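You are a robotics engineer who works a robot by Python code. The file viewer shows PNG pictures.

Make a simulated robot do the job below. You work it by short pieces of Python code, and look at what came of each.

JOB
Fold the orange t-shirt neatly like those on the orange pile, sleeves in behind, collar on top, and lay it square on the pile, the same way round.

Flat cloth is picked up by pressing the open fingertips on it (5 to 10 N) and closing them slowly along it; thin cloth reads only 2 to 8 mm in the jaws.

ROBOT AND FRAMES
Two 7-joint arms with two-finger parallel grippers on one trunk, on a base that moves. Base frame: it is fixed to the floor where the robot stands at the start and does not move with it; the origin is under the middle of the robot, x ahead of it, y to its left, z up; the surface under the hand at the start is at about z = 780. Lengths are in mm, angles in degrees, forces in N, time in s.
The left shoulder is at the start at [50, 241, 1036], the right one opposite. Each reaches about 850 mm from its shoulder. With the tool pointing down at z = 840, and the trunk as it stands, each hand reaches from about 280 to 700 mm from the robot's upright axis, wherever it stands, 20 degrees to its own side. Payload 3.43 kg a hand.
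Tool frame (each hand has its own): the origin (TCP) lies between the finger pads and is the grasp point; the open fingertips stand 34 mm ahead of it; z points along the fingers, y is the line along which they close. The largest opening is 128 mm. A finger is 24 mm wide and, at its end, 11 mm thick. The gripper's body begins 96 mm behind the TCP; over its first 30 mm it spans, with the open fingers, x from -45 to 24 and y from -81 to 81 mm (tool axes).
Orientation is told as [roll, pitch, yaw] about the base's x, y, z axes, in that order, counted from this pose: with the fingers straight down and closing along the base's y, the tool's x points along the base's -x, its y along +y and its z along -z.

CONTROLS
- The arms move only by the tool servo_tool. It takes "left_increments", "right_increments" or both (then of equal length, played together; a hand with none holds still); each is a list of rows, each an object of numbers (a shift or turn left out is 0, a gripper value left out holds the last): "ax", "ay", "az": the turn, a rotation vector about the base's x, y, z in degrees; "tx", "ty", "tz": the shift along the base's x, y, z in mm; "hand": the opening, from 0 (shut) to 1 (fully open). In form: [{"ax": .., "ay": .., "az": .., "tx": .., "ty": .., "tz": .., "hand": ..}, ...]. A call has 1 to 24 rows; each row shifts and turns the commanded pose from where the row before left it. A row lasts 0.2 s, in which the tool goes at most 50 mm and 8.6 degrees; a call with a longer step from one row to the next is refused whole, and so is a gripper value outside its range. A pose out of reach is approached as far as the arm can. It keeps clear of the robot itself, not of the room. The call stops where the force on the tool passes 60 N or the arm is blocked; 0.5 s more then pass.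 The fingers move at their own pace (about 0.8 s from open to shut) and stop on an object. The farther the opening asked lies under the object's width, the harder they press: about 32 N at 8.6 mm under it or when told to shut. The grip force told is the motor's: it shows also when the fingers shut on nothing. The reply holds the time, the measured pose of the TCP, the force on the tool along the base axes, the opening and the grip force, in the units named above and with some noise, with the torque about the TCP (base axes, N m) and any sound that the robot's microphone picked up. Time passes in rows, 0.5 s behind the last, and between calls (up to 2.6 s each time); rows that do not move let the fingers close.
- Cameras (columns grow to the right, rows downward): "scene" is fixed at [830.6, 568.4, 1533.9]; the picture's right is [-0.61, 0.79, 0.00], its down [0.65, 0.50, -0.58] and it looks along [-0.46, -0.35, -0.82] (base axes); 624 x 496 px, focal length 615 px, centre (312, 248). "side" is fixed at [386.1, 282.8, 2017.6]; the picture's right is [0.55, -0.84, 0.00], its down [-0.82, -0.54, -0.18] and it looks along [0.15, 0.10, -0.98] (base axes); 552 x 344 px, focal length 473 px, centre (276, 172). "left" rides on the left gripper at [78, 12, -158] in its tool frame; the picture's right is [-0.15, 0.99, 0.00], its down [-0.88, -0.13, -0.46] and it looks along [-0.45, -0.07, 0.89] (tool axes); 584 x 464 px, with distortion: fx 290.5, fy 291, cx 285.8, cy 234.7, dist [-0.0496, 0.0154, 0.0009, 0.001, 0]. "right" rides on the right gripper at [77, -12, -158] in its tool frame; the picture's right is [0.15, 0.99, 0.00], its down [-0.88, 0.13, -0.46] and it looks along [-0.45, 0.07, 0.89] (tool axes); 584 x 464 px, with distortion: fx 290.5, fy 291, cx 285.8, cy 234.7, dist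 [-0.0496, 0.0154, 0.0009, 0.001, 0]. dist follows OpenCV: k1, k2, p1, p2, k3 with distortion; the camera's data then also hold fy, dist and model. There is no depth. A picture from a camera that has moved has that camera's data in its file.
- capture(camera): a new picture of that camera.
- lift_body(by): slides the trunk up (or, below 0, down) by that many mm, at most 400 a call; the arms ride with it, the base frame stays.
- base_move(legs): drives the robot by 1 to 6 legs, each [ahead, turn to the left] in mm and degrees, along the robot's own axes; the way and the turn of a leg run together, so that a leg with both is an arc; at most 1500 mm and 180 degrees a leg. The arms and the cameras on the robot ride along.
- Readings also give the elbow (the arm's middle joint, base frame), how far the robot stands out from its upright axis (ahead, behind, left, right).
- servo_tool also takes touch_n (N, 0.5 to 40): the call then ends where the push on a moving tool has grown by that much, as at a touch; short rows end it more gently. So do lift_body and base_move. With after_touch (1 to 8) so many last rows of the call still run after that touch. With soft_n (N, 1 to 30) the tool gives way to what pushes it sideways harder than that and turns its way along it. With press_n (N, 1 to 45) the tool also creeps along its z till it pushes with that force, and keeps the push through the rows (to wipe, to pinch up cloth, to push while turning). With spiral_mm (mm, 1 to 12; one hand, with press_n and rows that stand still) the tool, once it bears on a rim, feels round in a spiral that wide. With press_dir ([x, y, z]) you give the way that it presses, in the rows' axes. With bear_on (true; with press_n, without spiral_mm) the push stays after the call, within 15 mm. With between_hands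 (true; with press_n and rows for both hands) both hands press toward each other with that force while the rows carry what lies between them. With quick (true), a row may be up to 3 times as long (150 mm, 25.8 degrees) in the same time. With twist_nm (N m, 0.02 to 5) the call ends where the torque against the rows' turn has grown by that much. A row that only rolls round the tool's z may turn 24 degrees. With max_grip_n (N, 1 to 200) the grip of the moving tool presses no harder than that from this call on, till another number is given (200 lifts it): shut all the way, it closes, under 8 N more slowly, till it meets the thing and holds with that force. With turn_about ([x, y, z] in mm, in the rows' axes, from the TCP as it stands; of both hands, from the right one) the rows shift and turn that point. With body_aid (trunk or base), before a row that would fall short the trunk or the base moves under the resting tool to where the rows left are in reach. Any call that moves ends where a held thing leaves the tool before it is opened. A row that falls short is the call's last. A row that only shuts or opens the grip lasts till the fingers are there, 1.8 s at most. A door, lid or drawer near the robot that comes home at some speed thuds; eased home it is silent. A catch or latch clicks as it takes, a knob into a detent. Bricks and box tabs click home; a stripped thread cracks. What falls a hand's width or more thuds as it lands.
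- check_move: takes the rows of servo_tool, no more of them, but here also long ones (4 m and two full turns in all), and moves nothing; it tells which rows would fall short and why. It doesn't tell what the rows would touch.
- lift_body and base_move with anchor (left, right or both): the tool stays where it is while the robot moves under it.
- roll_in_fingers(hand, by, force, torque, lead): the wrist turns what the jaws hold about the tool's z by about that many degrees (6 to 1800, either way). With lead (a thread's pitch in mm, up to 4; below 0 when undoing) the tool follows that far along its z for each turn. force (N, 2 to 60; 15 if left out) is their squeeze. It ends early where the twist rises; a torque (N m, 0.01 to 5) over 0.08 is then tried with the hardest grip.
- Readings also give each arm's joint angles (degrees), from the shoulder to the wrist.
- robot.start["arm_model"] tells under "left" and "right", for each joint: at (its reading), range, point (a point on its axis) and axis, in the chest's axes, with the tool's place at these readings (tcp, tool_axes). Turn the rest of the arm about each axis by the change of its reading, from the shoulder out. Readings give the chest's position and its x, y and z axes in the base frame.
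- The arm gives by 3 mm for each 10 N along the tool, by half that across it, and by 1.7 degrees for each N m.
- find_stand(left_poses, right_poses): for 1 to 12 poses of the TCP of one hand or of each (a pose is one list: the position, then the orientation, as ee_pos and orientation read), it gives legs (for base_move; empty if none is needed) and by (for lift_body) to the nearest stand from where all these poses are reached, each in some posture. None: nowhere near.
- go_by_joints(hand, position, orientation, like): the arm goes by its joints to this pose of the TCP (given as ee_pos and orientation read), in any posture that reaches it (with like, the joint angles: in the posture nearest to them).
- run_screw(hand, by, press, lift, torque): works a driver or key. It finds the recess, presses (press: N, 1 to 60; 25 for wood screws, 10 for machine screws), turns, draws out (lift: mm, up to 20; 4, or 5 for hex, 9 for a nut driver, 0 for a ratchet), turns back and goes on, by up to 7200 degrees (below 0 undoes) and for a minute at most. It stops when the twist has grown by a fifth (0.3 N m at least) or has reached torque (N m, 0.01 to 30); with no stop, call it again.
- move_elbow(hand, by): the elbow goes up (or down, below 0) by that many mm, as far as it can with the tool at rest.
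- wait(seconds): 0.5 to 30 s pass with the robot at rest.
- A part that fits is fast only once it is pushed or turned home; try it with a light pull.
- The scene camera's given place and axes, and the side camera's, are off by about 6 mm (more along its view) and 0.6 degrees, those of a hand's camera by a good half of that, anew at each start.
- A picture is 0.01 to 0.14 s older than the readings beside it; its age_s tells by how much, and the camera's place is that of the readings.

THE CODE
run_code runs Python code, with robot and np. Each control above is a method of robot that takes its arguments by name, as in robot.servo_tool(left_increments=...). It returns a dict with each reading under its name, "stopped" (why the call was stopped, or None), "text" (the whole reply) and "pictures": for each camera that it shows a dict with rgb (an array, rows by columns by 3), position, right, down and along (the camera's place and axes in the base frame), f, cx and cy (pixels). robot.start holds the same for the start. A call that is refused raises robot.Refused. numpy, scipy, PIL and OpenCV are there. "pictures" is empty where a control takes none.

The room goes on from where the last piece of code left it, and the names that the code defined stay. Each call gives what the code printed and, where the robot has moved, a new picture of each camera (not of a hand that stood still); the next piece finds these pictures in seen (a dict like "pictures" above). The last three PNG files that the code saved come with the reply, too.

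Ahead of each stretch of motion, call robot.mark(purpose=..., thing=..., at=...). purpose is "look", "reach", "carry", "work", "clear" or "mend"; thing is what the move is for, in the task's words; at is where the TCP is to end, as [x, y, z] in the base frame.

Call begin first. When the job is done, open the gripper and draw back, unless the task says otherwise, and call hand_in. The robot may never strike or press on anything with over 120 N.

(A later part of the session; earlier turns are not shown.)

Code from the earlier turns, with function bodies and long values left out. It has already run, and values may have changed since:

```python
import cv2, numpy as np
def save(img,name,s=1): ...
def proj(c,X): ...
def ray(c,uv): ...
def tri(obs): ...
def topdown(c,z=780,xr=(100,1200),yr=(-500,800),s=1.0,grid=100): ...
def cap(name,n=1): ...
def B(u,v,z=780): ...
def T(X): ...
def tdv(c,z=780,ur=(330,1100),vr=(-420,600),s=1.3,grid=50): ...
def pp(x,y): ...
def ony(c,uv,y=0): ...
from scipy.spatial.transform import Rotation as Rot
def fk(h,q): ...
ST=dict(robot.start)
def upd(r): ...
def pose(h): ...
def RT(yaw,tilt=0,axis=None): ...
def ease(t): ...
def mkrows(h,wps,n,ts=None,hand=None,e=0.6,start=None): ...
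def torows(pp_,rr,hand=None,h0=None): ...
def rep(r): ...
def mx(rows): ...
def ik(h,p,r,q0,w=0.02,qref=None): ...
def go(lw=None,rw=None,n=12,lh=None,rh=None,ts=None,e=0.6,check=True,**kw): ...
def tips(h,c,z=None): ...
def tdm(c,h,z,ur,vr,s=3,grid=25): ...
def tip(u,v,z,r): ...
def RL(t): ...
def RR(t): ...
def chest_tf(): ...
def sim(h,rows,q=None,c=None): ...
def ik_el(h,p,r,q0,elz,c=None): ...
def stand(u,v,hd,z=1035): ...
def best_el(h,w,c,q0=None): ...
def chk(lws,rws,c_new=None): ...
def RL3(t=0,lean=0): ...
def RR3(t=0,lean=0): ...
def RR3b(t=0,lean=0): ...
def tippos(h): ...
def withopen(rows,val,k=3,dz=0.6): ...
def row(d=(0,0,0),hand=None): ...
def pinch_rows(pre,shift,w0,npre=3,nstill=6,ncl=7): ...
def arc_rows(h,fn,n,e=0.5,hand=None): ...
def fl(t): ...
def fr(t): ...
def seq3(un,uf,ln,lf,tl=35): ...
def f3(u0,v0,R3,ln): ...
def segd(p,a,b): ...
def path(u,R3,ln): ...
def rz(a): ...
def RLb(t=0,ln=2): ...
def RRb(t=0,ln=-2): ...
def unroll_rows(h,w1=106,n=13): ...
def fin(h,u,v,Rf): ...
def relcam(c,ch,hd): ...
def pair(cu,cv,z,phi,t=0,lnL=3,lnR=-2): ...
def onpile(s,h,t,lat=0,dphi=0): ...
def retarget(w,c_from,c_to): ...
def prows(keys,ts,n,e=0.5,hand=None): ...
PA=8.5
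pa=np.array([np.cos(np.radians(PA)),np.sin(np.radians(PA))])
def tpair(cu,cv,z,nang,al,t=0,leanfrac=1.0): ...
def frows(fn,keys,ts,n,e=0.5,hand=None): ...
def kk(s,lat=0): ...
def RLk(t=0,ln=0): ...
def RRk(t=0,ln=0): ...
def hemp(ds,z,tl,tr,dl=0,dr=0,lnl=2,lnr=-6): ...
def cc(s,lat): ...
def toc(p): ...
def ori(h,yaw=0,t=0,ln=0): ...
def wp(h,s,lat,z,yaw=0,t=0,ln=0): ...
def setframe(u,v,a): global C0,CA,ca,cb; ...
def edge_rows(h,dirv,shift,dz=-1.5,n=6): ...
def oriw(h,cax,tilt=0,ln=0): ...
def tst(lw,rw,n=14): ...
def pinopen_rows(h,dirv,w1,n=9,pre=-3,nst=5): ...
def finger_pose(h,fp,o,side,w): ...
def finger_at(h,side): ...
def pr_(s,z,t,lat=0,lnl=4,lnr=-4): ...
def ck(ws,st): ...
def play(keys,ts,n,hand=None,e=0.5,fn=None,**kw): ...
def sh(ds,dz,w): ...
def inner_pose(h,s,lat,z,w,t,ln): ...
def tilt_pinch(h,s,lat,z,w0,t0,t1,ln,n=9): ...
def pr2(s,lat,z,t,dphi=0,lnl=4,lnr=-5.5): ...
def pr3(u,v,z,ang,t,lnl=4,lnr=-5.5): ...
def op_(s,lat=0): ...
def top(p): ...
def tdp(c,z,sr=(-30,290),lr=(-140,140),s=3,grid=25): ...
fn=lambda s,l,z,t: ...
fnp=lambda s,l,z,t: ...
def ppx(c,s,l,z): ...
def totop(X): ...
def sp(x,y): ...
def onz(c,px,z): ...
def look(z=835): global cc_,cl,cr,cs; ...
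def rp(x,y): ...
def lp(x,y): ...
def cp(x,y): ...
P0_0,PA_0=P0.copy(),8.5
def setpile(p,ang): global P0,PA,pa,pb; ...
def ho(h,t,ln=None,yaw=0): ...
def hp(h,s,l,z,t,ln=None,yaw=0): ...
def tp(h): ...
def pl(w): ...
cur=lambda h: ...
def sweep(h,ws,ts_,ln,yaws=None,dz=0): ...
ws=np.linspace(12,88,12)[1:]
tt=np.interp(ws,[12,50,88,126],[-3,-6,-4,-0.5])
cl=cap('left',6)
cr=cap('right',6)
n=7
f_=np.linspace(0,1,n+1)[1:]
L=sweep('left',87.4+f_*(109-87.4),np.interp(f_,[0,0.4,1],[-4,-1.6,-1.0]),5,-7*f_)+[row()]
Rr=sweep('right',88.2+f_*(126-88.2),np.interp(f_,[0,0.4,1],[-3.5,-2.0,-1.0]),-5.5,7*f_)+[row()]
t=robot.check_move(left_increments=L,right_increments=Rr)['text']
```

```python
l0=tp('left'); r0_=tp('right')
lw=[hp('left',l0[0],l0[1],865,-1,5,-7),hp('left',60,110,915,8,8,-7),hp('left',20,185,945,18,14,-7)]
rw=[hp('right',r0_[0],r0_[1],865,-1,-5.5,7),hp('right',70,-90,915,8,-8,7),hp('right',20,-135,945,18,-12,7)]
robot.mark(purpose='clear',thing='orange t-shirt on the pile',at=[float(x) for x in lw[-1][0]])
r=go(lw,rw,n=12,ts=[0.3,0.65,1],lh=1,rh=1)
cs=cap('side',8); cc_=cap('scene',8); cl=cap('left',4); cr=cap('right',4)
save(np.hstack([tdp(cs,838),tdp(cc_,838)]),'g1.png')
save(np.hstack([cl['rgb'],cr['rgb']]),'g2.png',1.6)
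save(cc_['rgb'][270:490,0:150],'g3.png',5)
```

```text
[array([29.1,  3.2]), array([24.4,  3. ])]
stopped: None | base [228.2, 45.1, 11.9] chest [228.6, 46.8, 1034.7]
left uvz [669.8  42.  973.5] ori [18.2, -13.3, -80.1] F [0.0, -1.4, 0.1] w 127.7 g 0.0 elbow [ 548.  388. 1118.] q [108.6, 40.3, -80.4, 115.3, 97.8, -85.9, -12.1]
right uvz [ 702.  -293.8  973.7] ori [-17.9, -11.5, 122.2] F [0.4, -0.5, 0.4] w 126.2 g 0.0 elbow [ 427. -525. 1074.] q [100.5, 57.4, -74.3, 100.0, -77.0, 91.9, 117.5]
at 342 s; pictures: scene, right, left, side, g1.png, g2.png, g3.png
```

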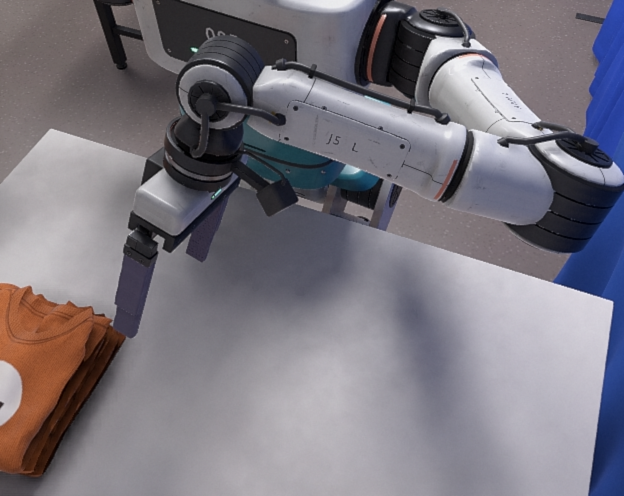

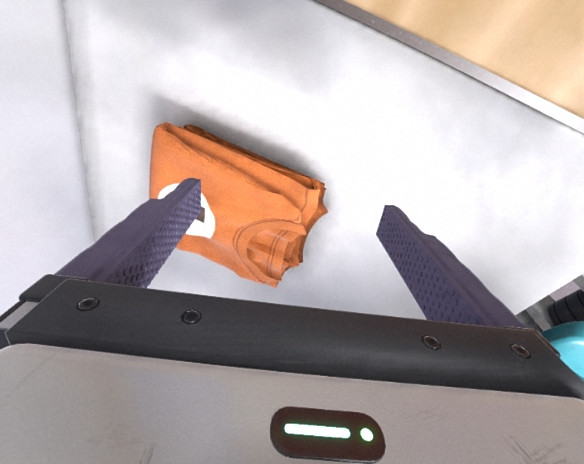

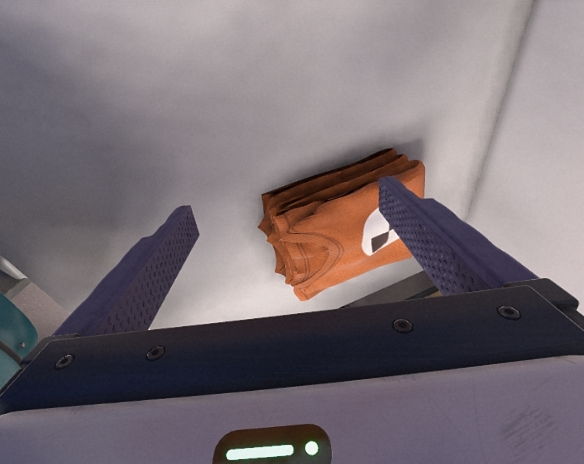

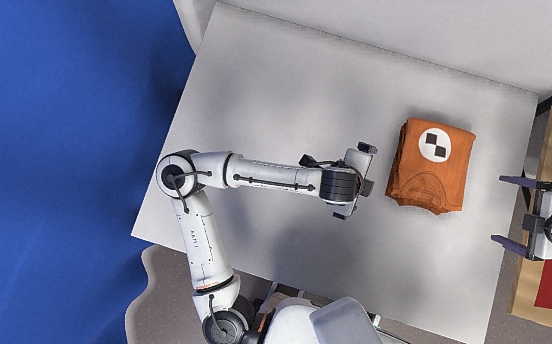

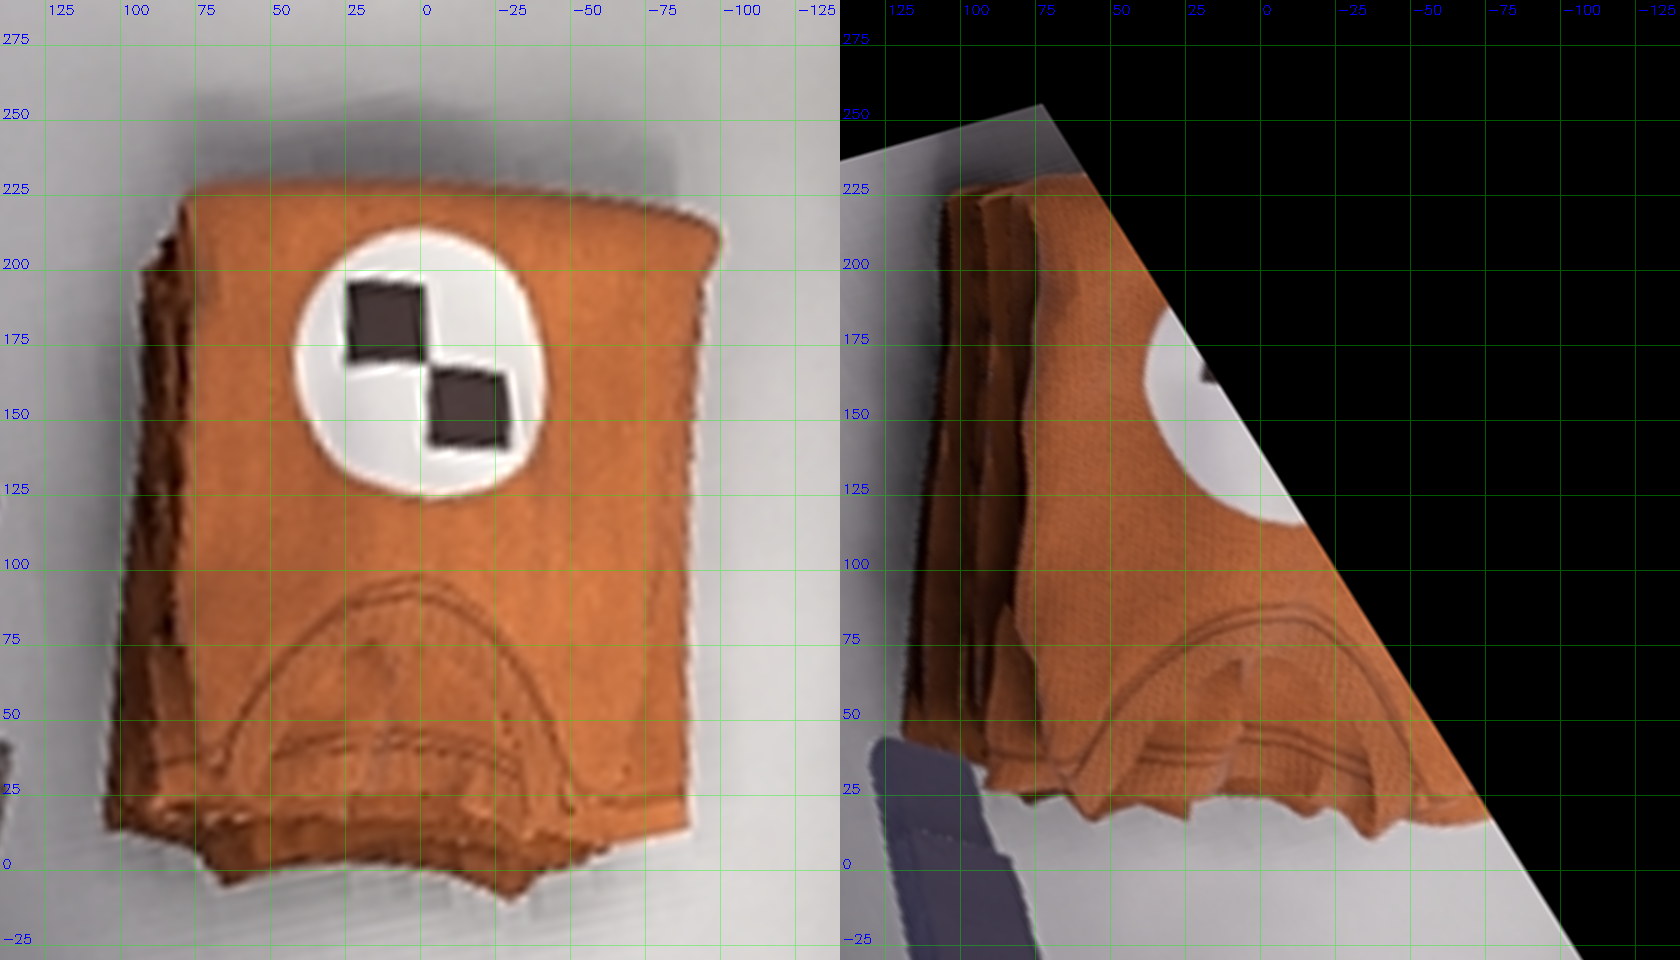

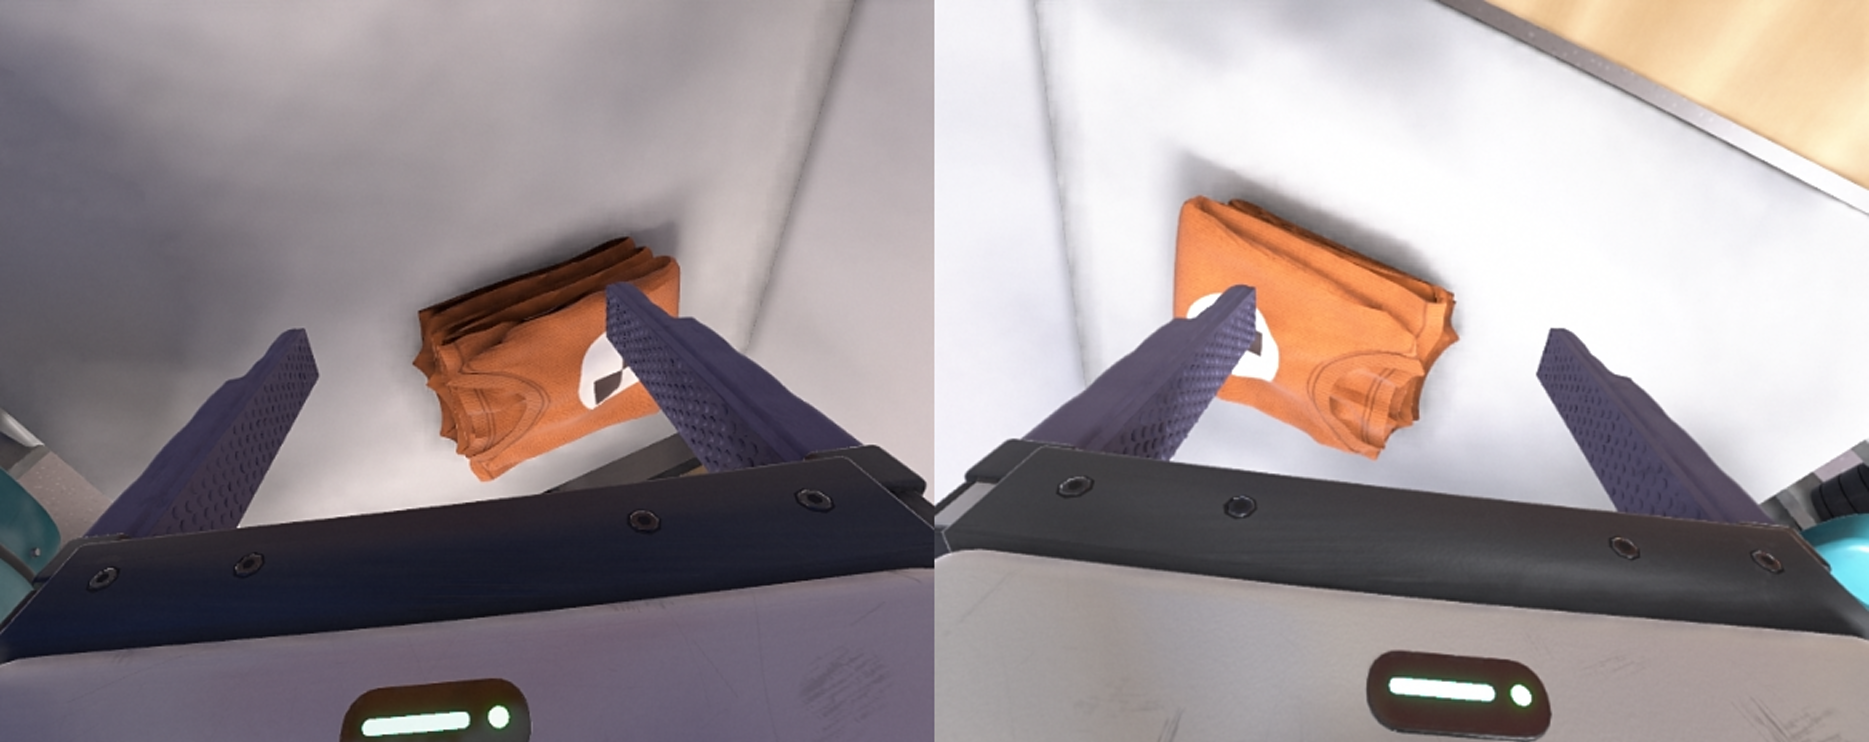

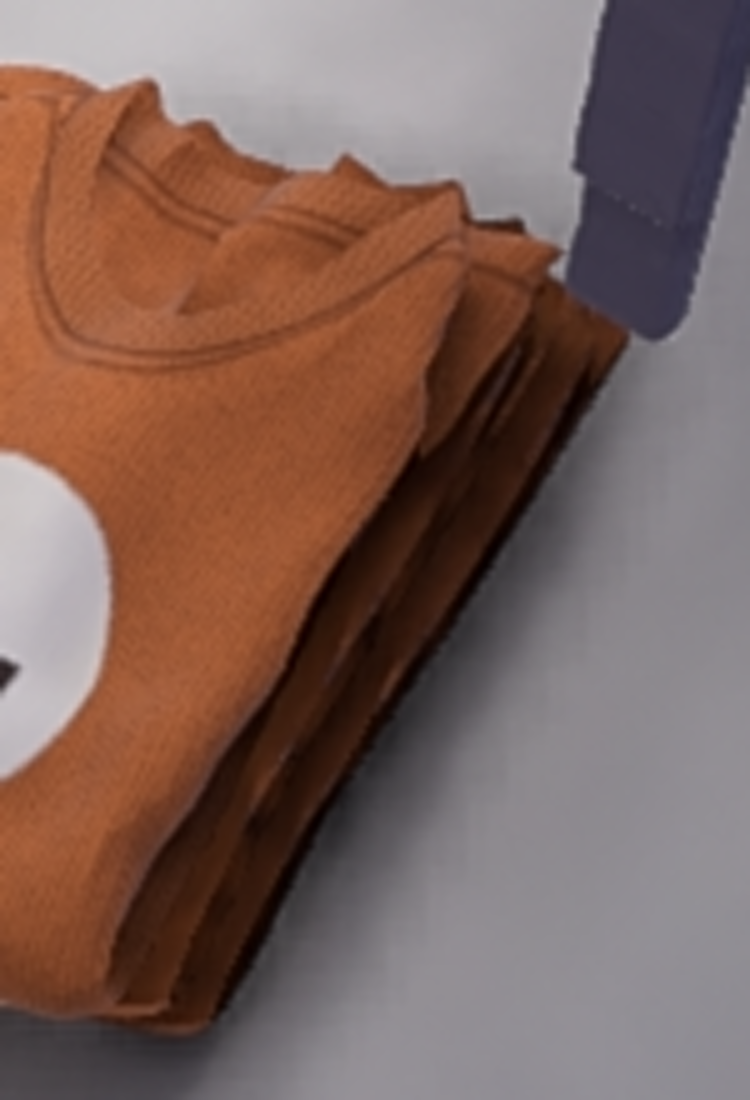

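```python
cl=cap('left',8); cr=cap('right',8)
save(cl['rgb'][135:315,250:440],'h1.png',6)
save(cr['rgb'][110:300,140:340],'h2.png',6)
save(cs['rgb'][105:225,375:490],'h3.png',8)
```

```text
at 342 s; pictures: h1.png, h2.png, h3.png
```

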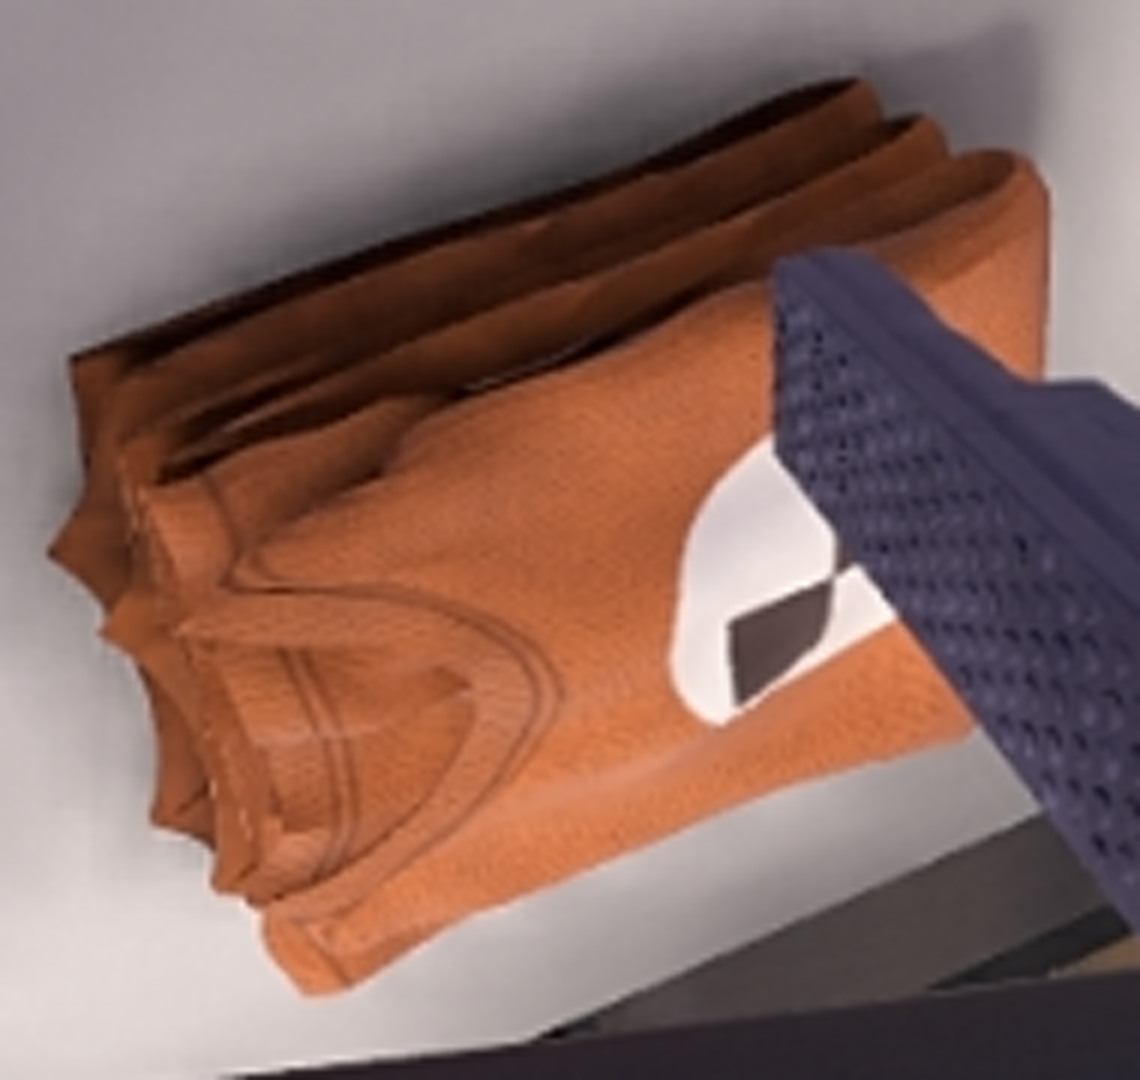

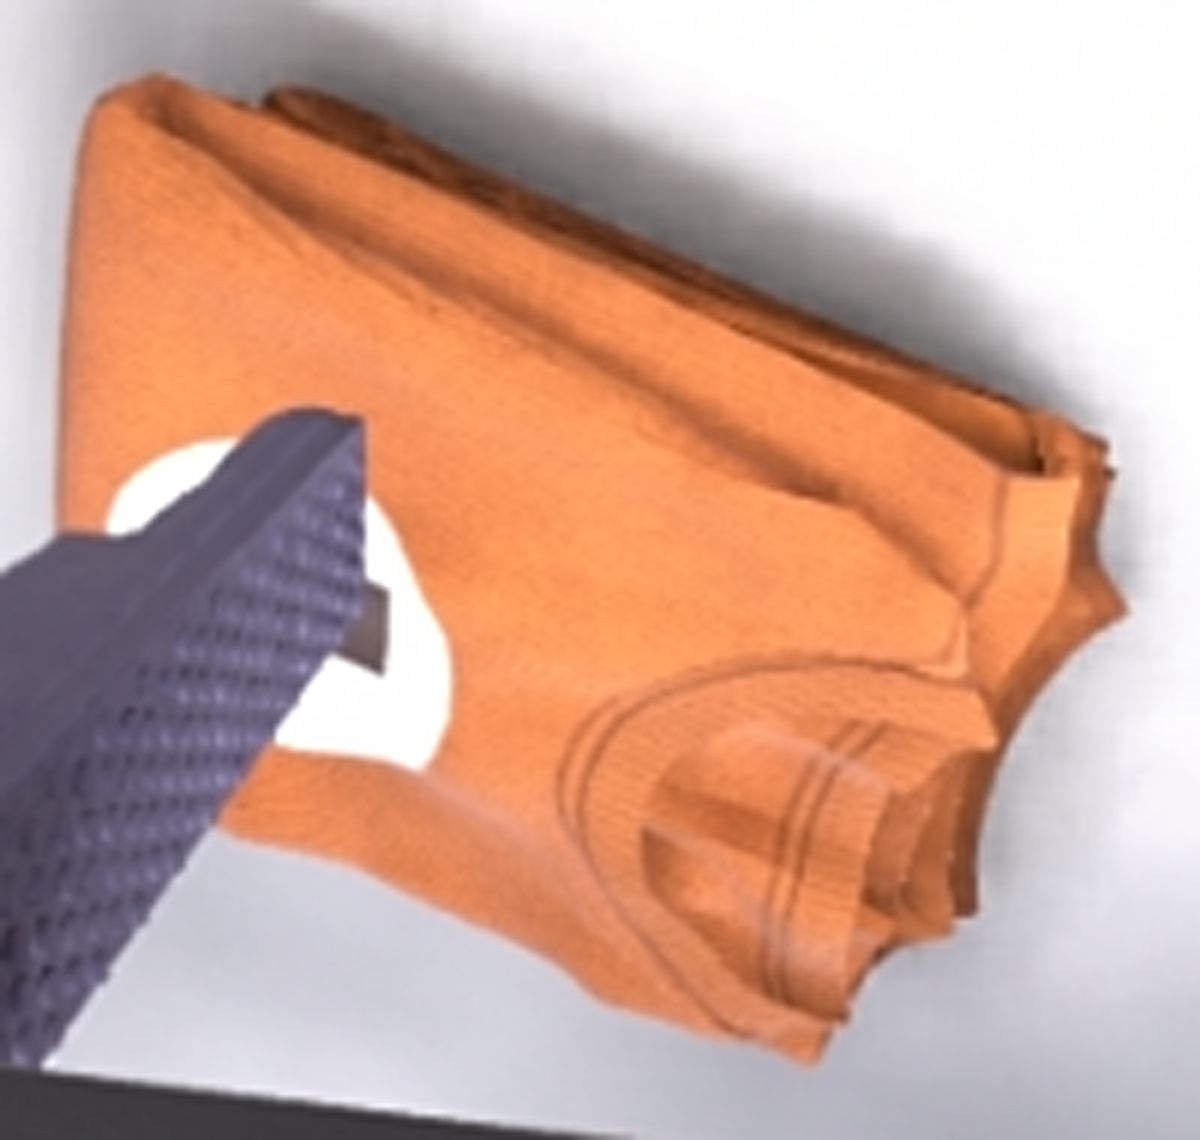

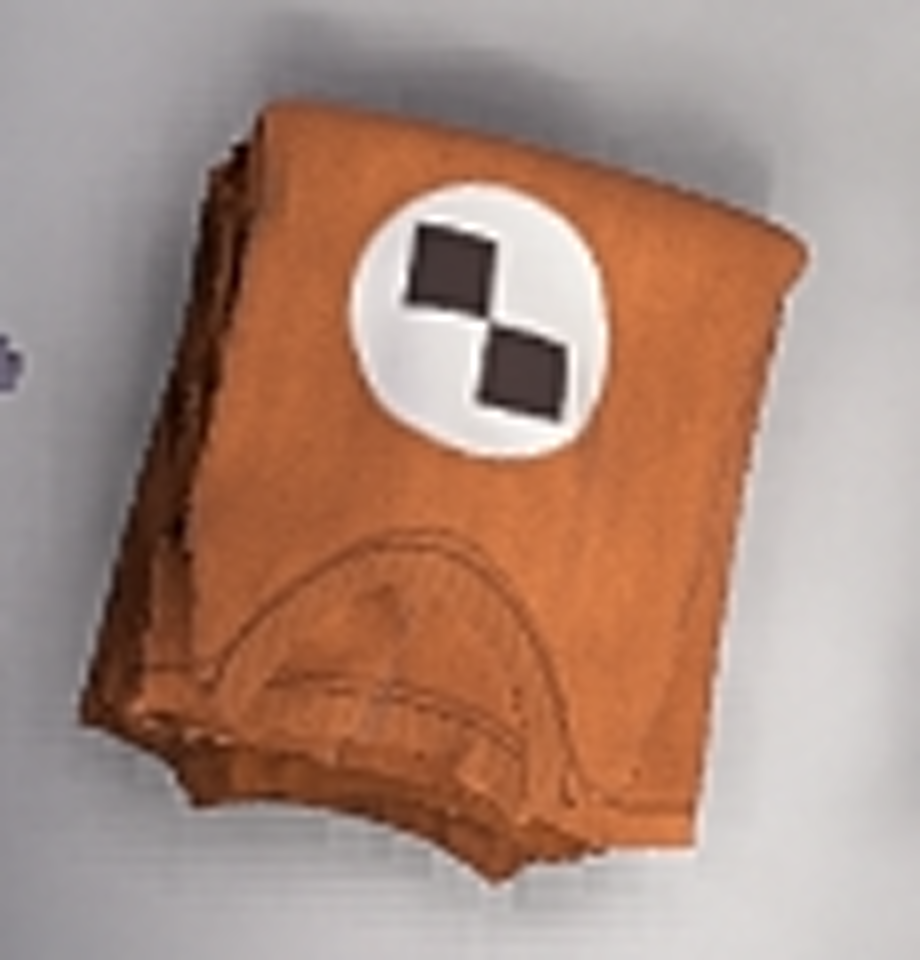

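```python
lp=lambda x,y: np.array([250+(x+.5)/6-.5,135+(y+.5)/6-.5]); rp=lambda x,y: np.array([140+(x+.5)/6-.5,110+(y+.5)/6-.5]); sp=lambda x,y: np.array([375+(x+.5)/8-.5,105+(y+.5)/8-.5])
for nm,ob in {'collar tip L':[(cl,lp(178,632)),(cr,rp(815,1062))],'collar tip R':[(cl,lp(245,900)),(cr,rp(997,748))],
  'neck low':[(cl,lp(555,695)),(cr,rp(563,790)),(cs,sp(432,535))],'logo':[(cl,lp(835,580)),(cs,sp(490,320))],
  'logo sq corner':[(cl,lp(730,622)),(cr,rp(384,672)),(cs,sp(476,402))],
  'hem R':[(cl,lp(305,992)),(cr,rp(1078,480)),(cs,sp(695,845))],'hem L':[(cl,lp(138,485)),(cs,sp(135,708))],
  'far L':[(cl,lp(1025,158)),(cs,sp(268,105))],'far R':[(cr,rp(150,76)),(cs,sp(808,250))],
  'pile top collar L':[(cl,lp(100,632)),(cr,rp(850,1020))],'pile low collar L':[(cl,lp(47,552)),(cs,sp(195,806))],'pile low collar R':[(cl,lp(152,822)),(cr,rp(1128,610)),(cs,sp(497,885))],
  'pile low hem L':[(cl,lp(70,357)),(cs,sp(80,720))],'back neck ridge':[(cl,lp(250,735)),(cr,rp(862,930))]}.items():
    X,e=tri(ob); print(nm,totop(X),np.abs(e).max())
print('pile shift',np.linalg.norm(op_(110,0)-(P0_0+110*np.array([np.cos(np.radians(8.5)),np.sin(np.radians(8.5))]))))
s0=robot.start['pictures']['side']['rgb']
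save(np.vstack([s0,cs['rgb']]),'i1.png',2)
save(np.hstack([tdp(robot.start['pictures']['side'],817),tdp(cs,838)]),'i2.png')
```

```text
collar tip L [ 14.3  68.1 841. ] 0.1
collar tip R [  4.4 -32.9 830.5] 1.0
neck low [ 88.6   9.7 850.7] 2.5
logo [165.7  -1.2 845.6] 0.6
logo sq corner [135.2   2.3 847.6] 2.4
hem R [ 12.3 -93.3 822.7] 3.0
hem L [ 23.5  83.3 811.5] 2.5
far L [231.2  74.5 823. ] 0.3
far R [ 210.2 -100.4  829.1] 4.8
pile top collar L [  5.5  64.7 827.3] 4.0
pile low collar L [6.000e-01 5.300e+01 7.818e+02] 2.7
pile low collar R [ -6.5 -46.3 784.1] 2.5
pile low hem L [ 23.5  91.7 768.7] 2.6
back neck ridge [ 18.2  26.2 836. ] 2.1
pile shift 17.22345330432969
at 342 s; pictures: i1.png, i2.png
```

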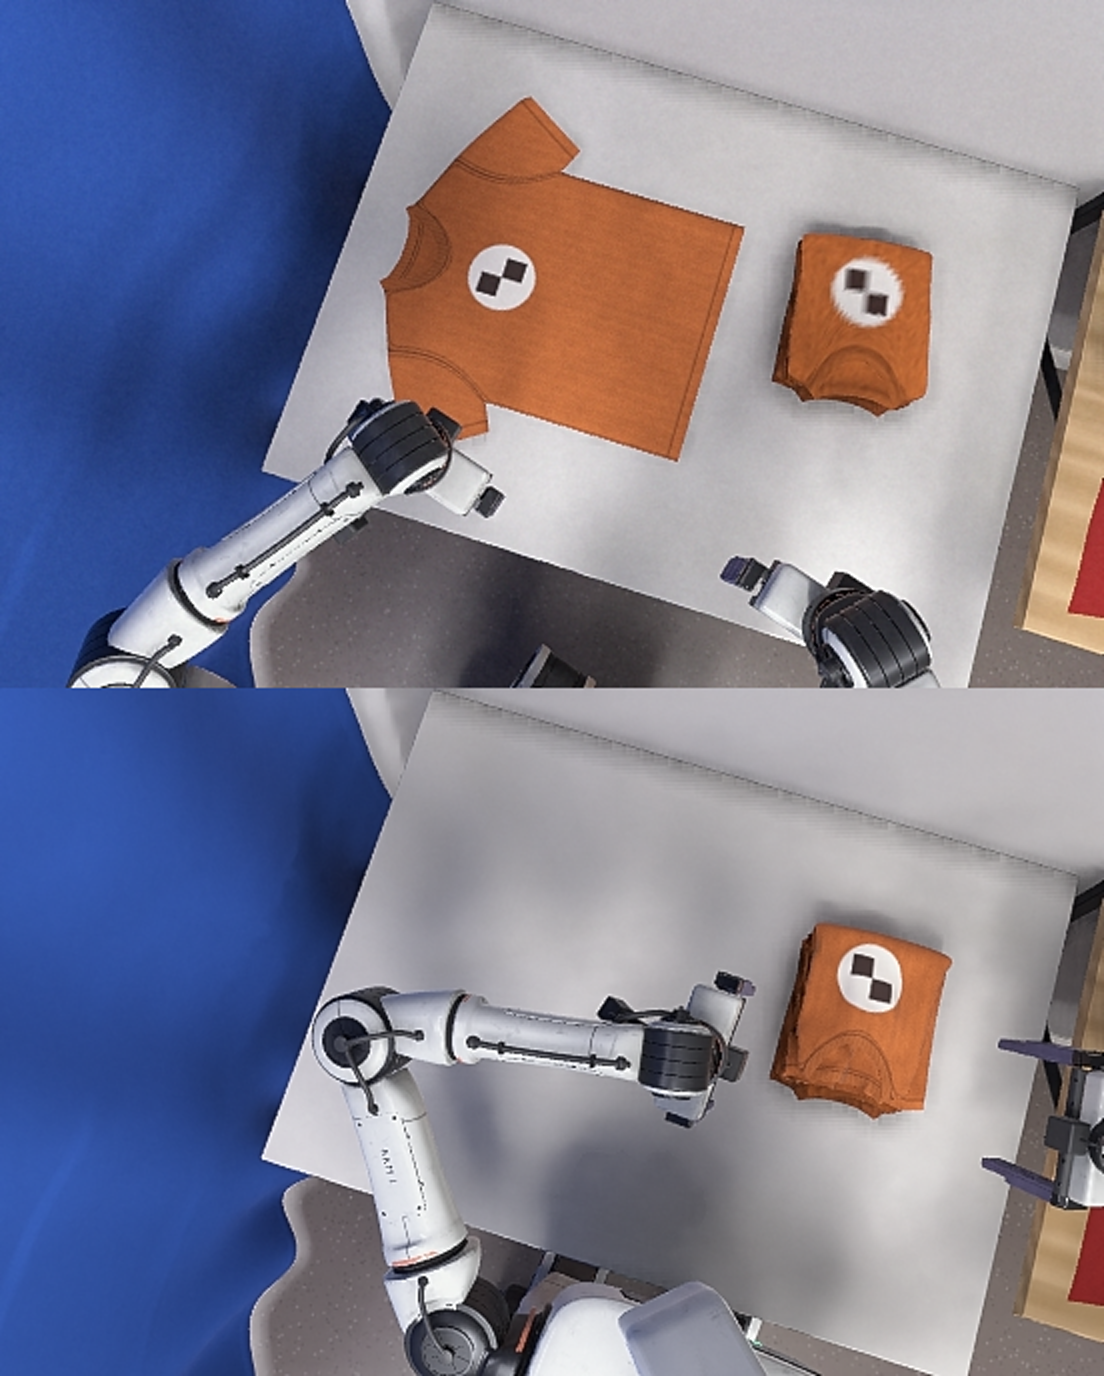

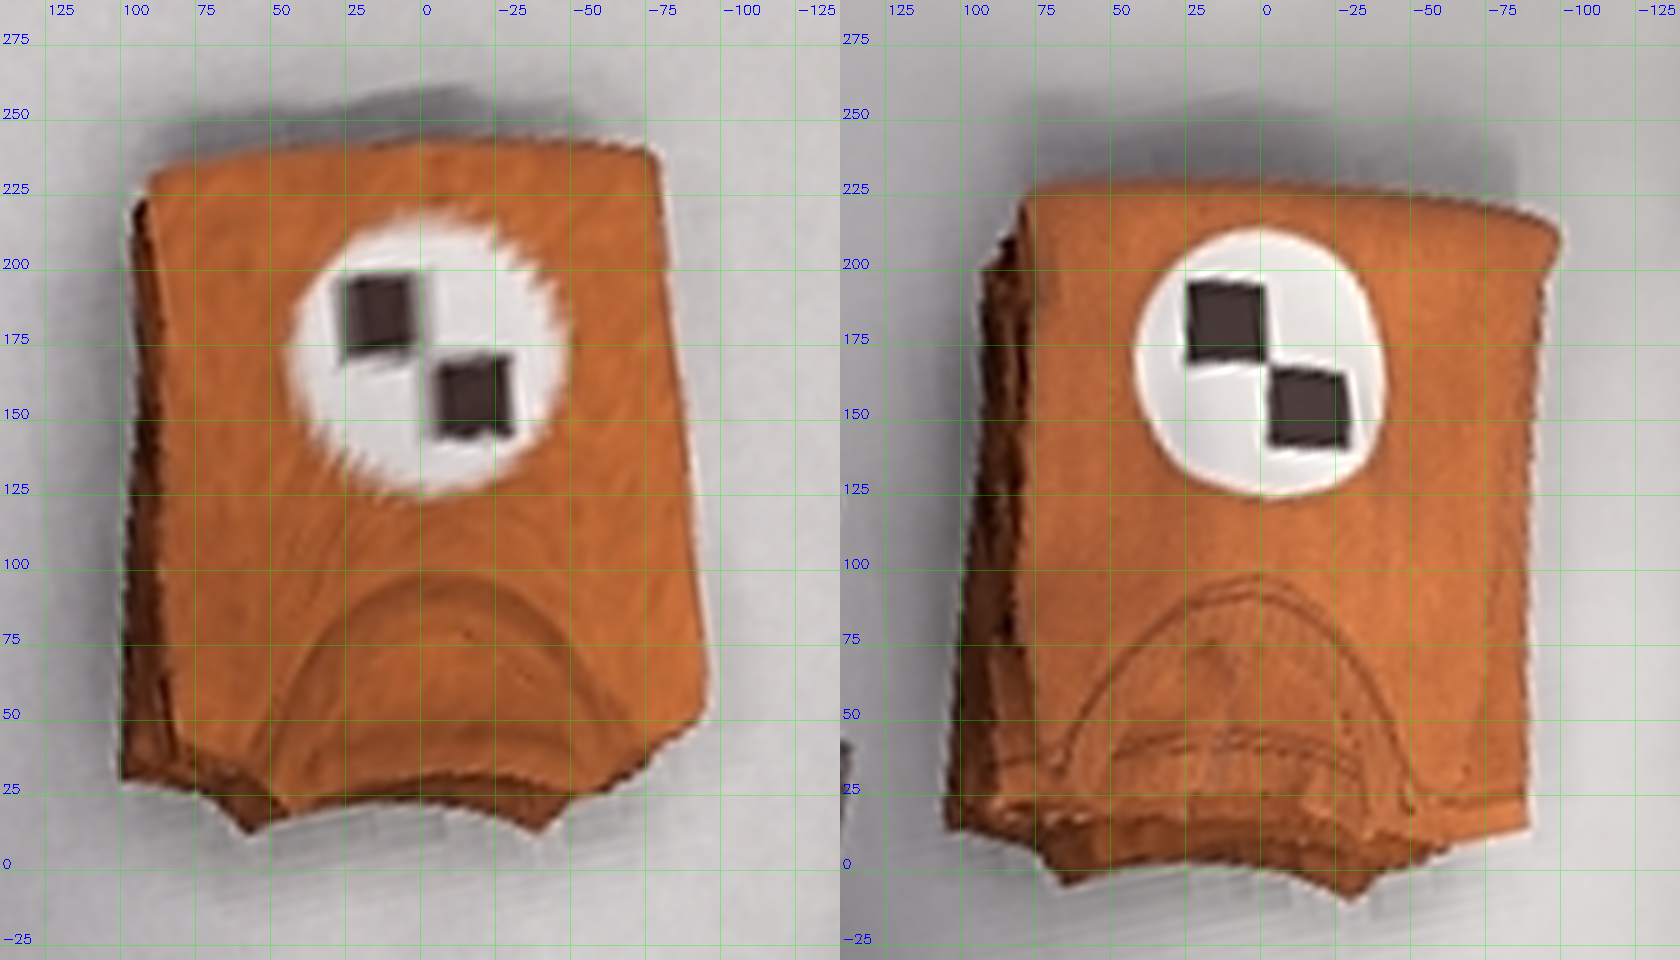

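```python
def lq(s,l,z,t,cax=0): return tip(*op_(s,l),z,oriw('left',PA+cax,t,0))
lw=[lq(85,70,915,22,35),lq(122,8,880,25,0),lq(126,4,856,25,0)]
print(np.degrees((lw[0][1]*pose('left')[1].inv()).magnitude()))
print(ck([(w,pose('right')) for w in lw+[lq(126,4,840,25,0)]],None))
robot.mark(purpose='reach',thing='orange t-shirt, ridge on the chest',at=[float(x) for x in lw[-1][0]])
r=go(lw,None,n=15,lh=10/128); print(tp('left'))
if r: save(r['pictures']['left']['rgb'],'j1.png',2)
```

```text
56.99214911006503
every row is in reach
[array([20.1,  8.5])]
stopped: None | base [228.2, 45.1, 11.9] chest [228.4, 46.9, 1035.3]
left uvz [ 789.  -137.8  886.5] ori [-0.2, 25.1, -158.7] F [1.2, -1.0, -0.3] w 10.6 g 0.0 elbow [ 591.  135. 1106.] q [103.8, -8.0, -97.5, 63.5, 81.5, -84.0, -98.3]
right uvz [ 702.  -293.6  973.9] ori [-17.7, -11.5, 122.2] F [0.4, 0.1, -0.4] w 126.2 g 0.1 elbow [ 427. -524. 1074.] q [100.5, 57.3, -74.4, 99.9, -77.1, 92.0, 117.5]
[125.8   3.6 855.7]
Traceback (most recent call last):
  File "code154", line 7, in <module>
    if r: save(r['pictures']['left']['rgb'],'j1.png',2)
               ~~~~~~~~~~~~~^^^^^^^^
KeyError: 'left'
at 345 s; pictures: scene, left, side
```

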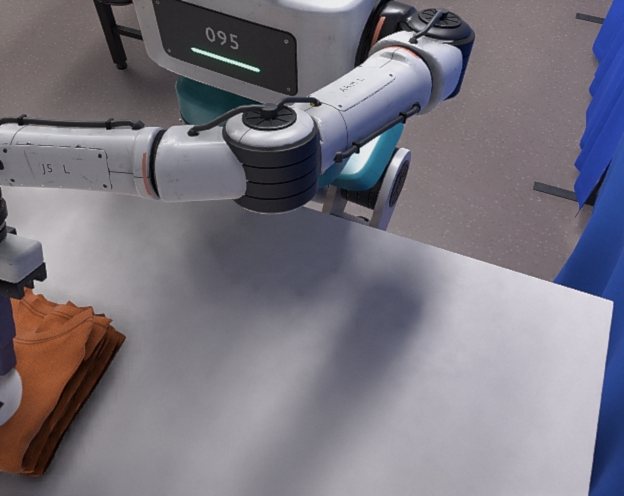

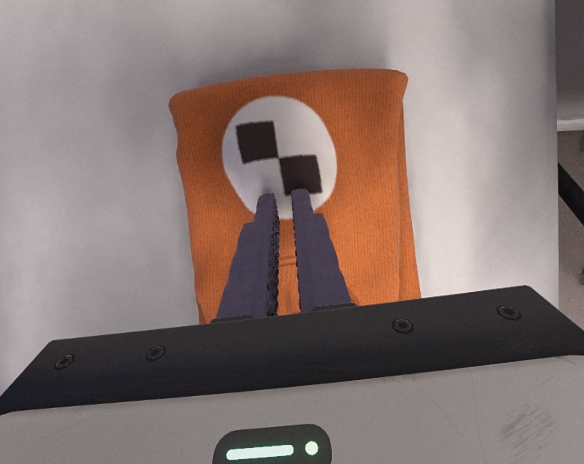

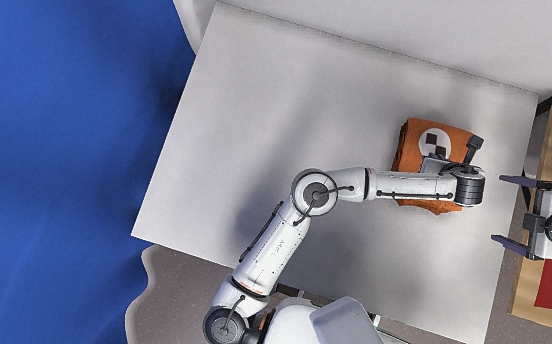

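```python
robot.mark(purpose='work',thing='orange t-shirt, smooth the chest',at=[float(x) for x in lq(126,4,841,25,0)[0]])
rows=[row((0,0,-7)),row((0,0,-5)),row((0,0,-2))]+[row((0,0,-0.2),w/128) for w in np.linspace(10.6,90,9)[1:]]+[row()]
r=robot.servo_tool(left_increments=rows); rep(r); print(tp('left'))
cl=cap('left',4); save(cl['rgb'][40:340,120:480],'j1.png',3)
```

```text
stopped: None | base [228.2, 45.1, 11.9] chest [228.5, 46.8, 1035.3]
left uvz [ 789.3 -137.4  871.1] ori [-0.3, 25.2, -158.7] F [1.2, -0.6, 0.7] w 89.7 g 0.0 elbow [ 593.  136. 1098.] q [102.3, -7.9, -98.3, 64.3, 80.3, -83.0, -97.3]
right uvz [ 702.1 -293.7  973.8] ori [-17.7, -11.5, 122.2] F [0.4, 0.0, -0.4] w 126.2 g 0.1 elbow [ 427. -524. 1074.] q [100.5, 57.3, -74.4, 99.9, -77.1, 92.0, 117.5]
[126.2   4.1 840.3]
at 348 s; pictures: scene, left, side, j1.png
```

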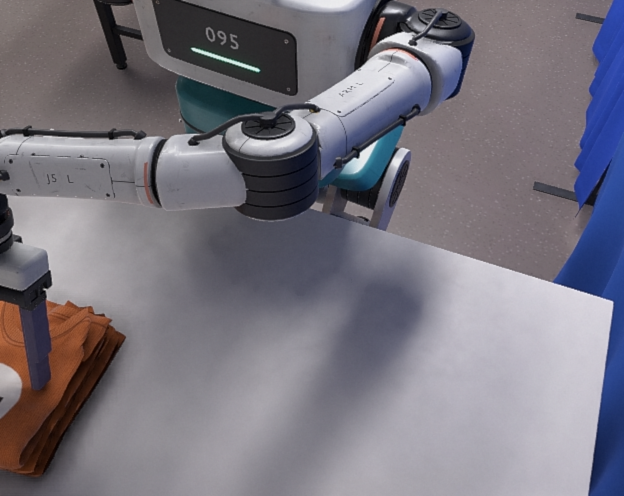

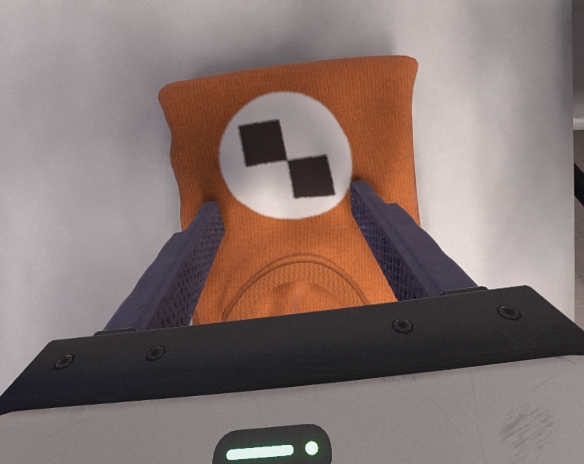

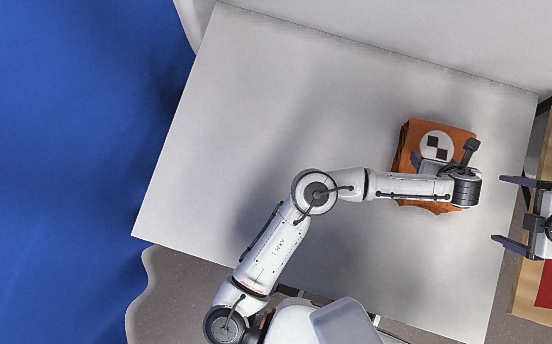

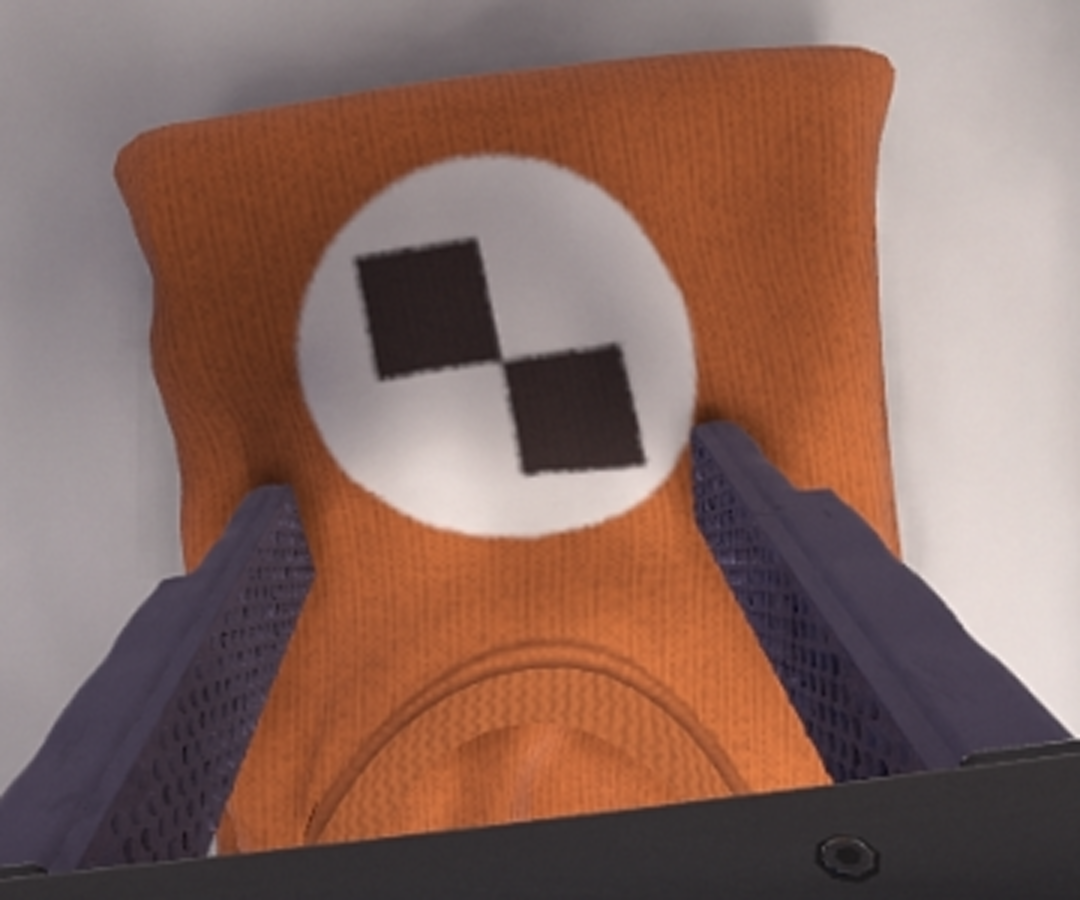

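```python
lw=[lq(125,4,872,25,0),lq(70,60,935,25,8),lq(0,160,965,25,20)]
robot.mark(purpose='clear',thing='orange t-shirt on the pile',at=[float(x) for x in lw[-1][0]])
r=go(lw,None,n=12,ts=[0.28,0.62,1],lh=1)
cs=cap('side',8); cc_=cap('scene',8); cl=cap('left',6); cr=cap('right',6)
save(np.hstack([tdp(cs,838),tdp(cc_,838)]),'k1.png')
save(cr['rgb'][110:300,140:340],'k2.png',5)
save(cl['rgb'],'k3.png',2)
```

```text
[array([36.6,  3.2])]
stopped: None | base [228.2, 45.1, 11.9] chest [228.5, 46.8, 1035.0]
left uvz [649.7   1.2 995.9] ori [0.3, 24.9, -138.2] F [0.8, -2.2, -2.1] w 127.7 g 0.1 elbow [ 559.  260. 1202.] q [123.2, 14.5, -91.1, 103.9, 100.8, -101.0, -63.3]
right uvz [ 702.1 -293.8  973.7] ori [-17.7, -11.5, 122.2] F [-0.5, -0.6, 0.3] w 126.2 g 0.0 elbow [ 427. -524. 1074.] q [100.5, 57.3, -74.4, 99.9, -77.0, 92.0, 117.5]
at 351 s; pictures: scene, left, side, k1.png, k2.png, k3.png
```

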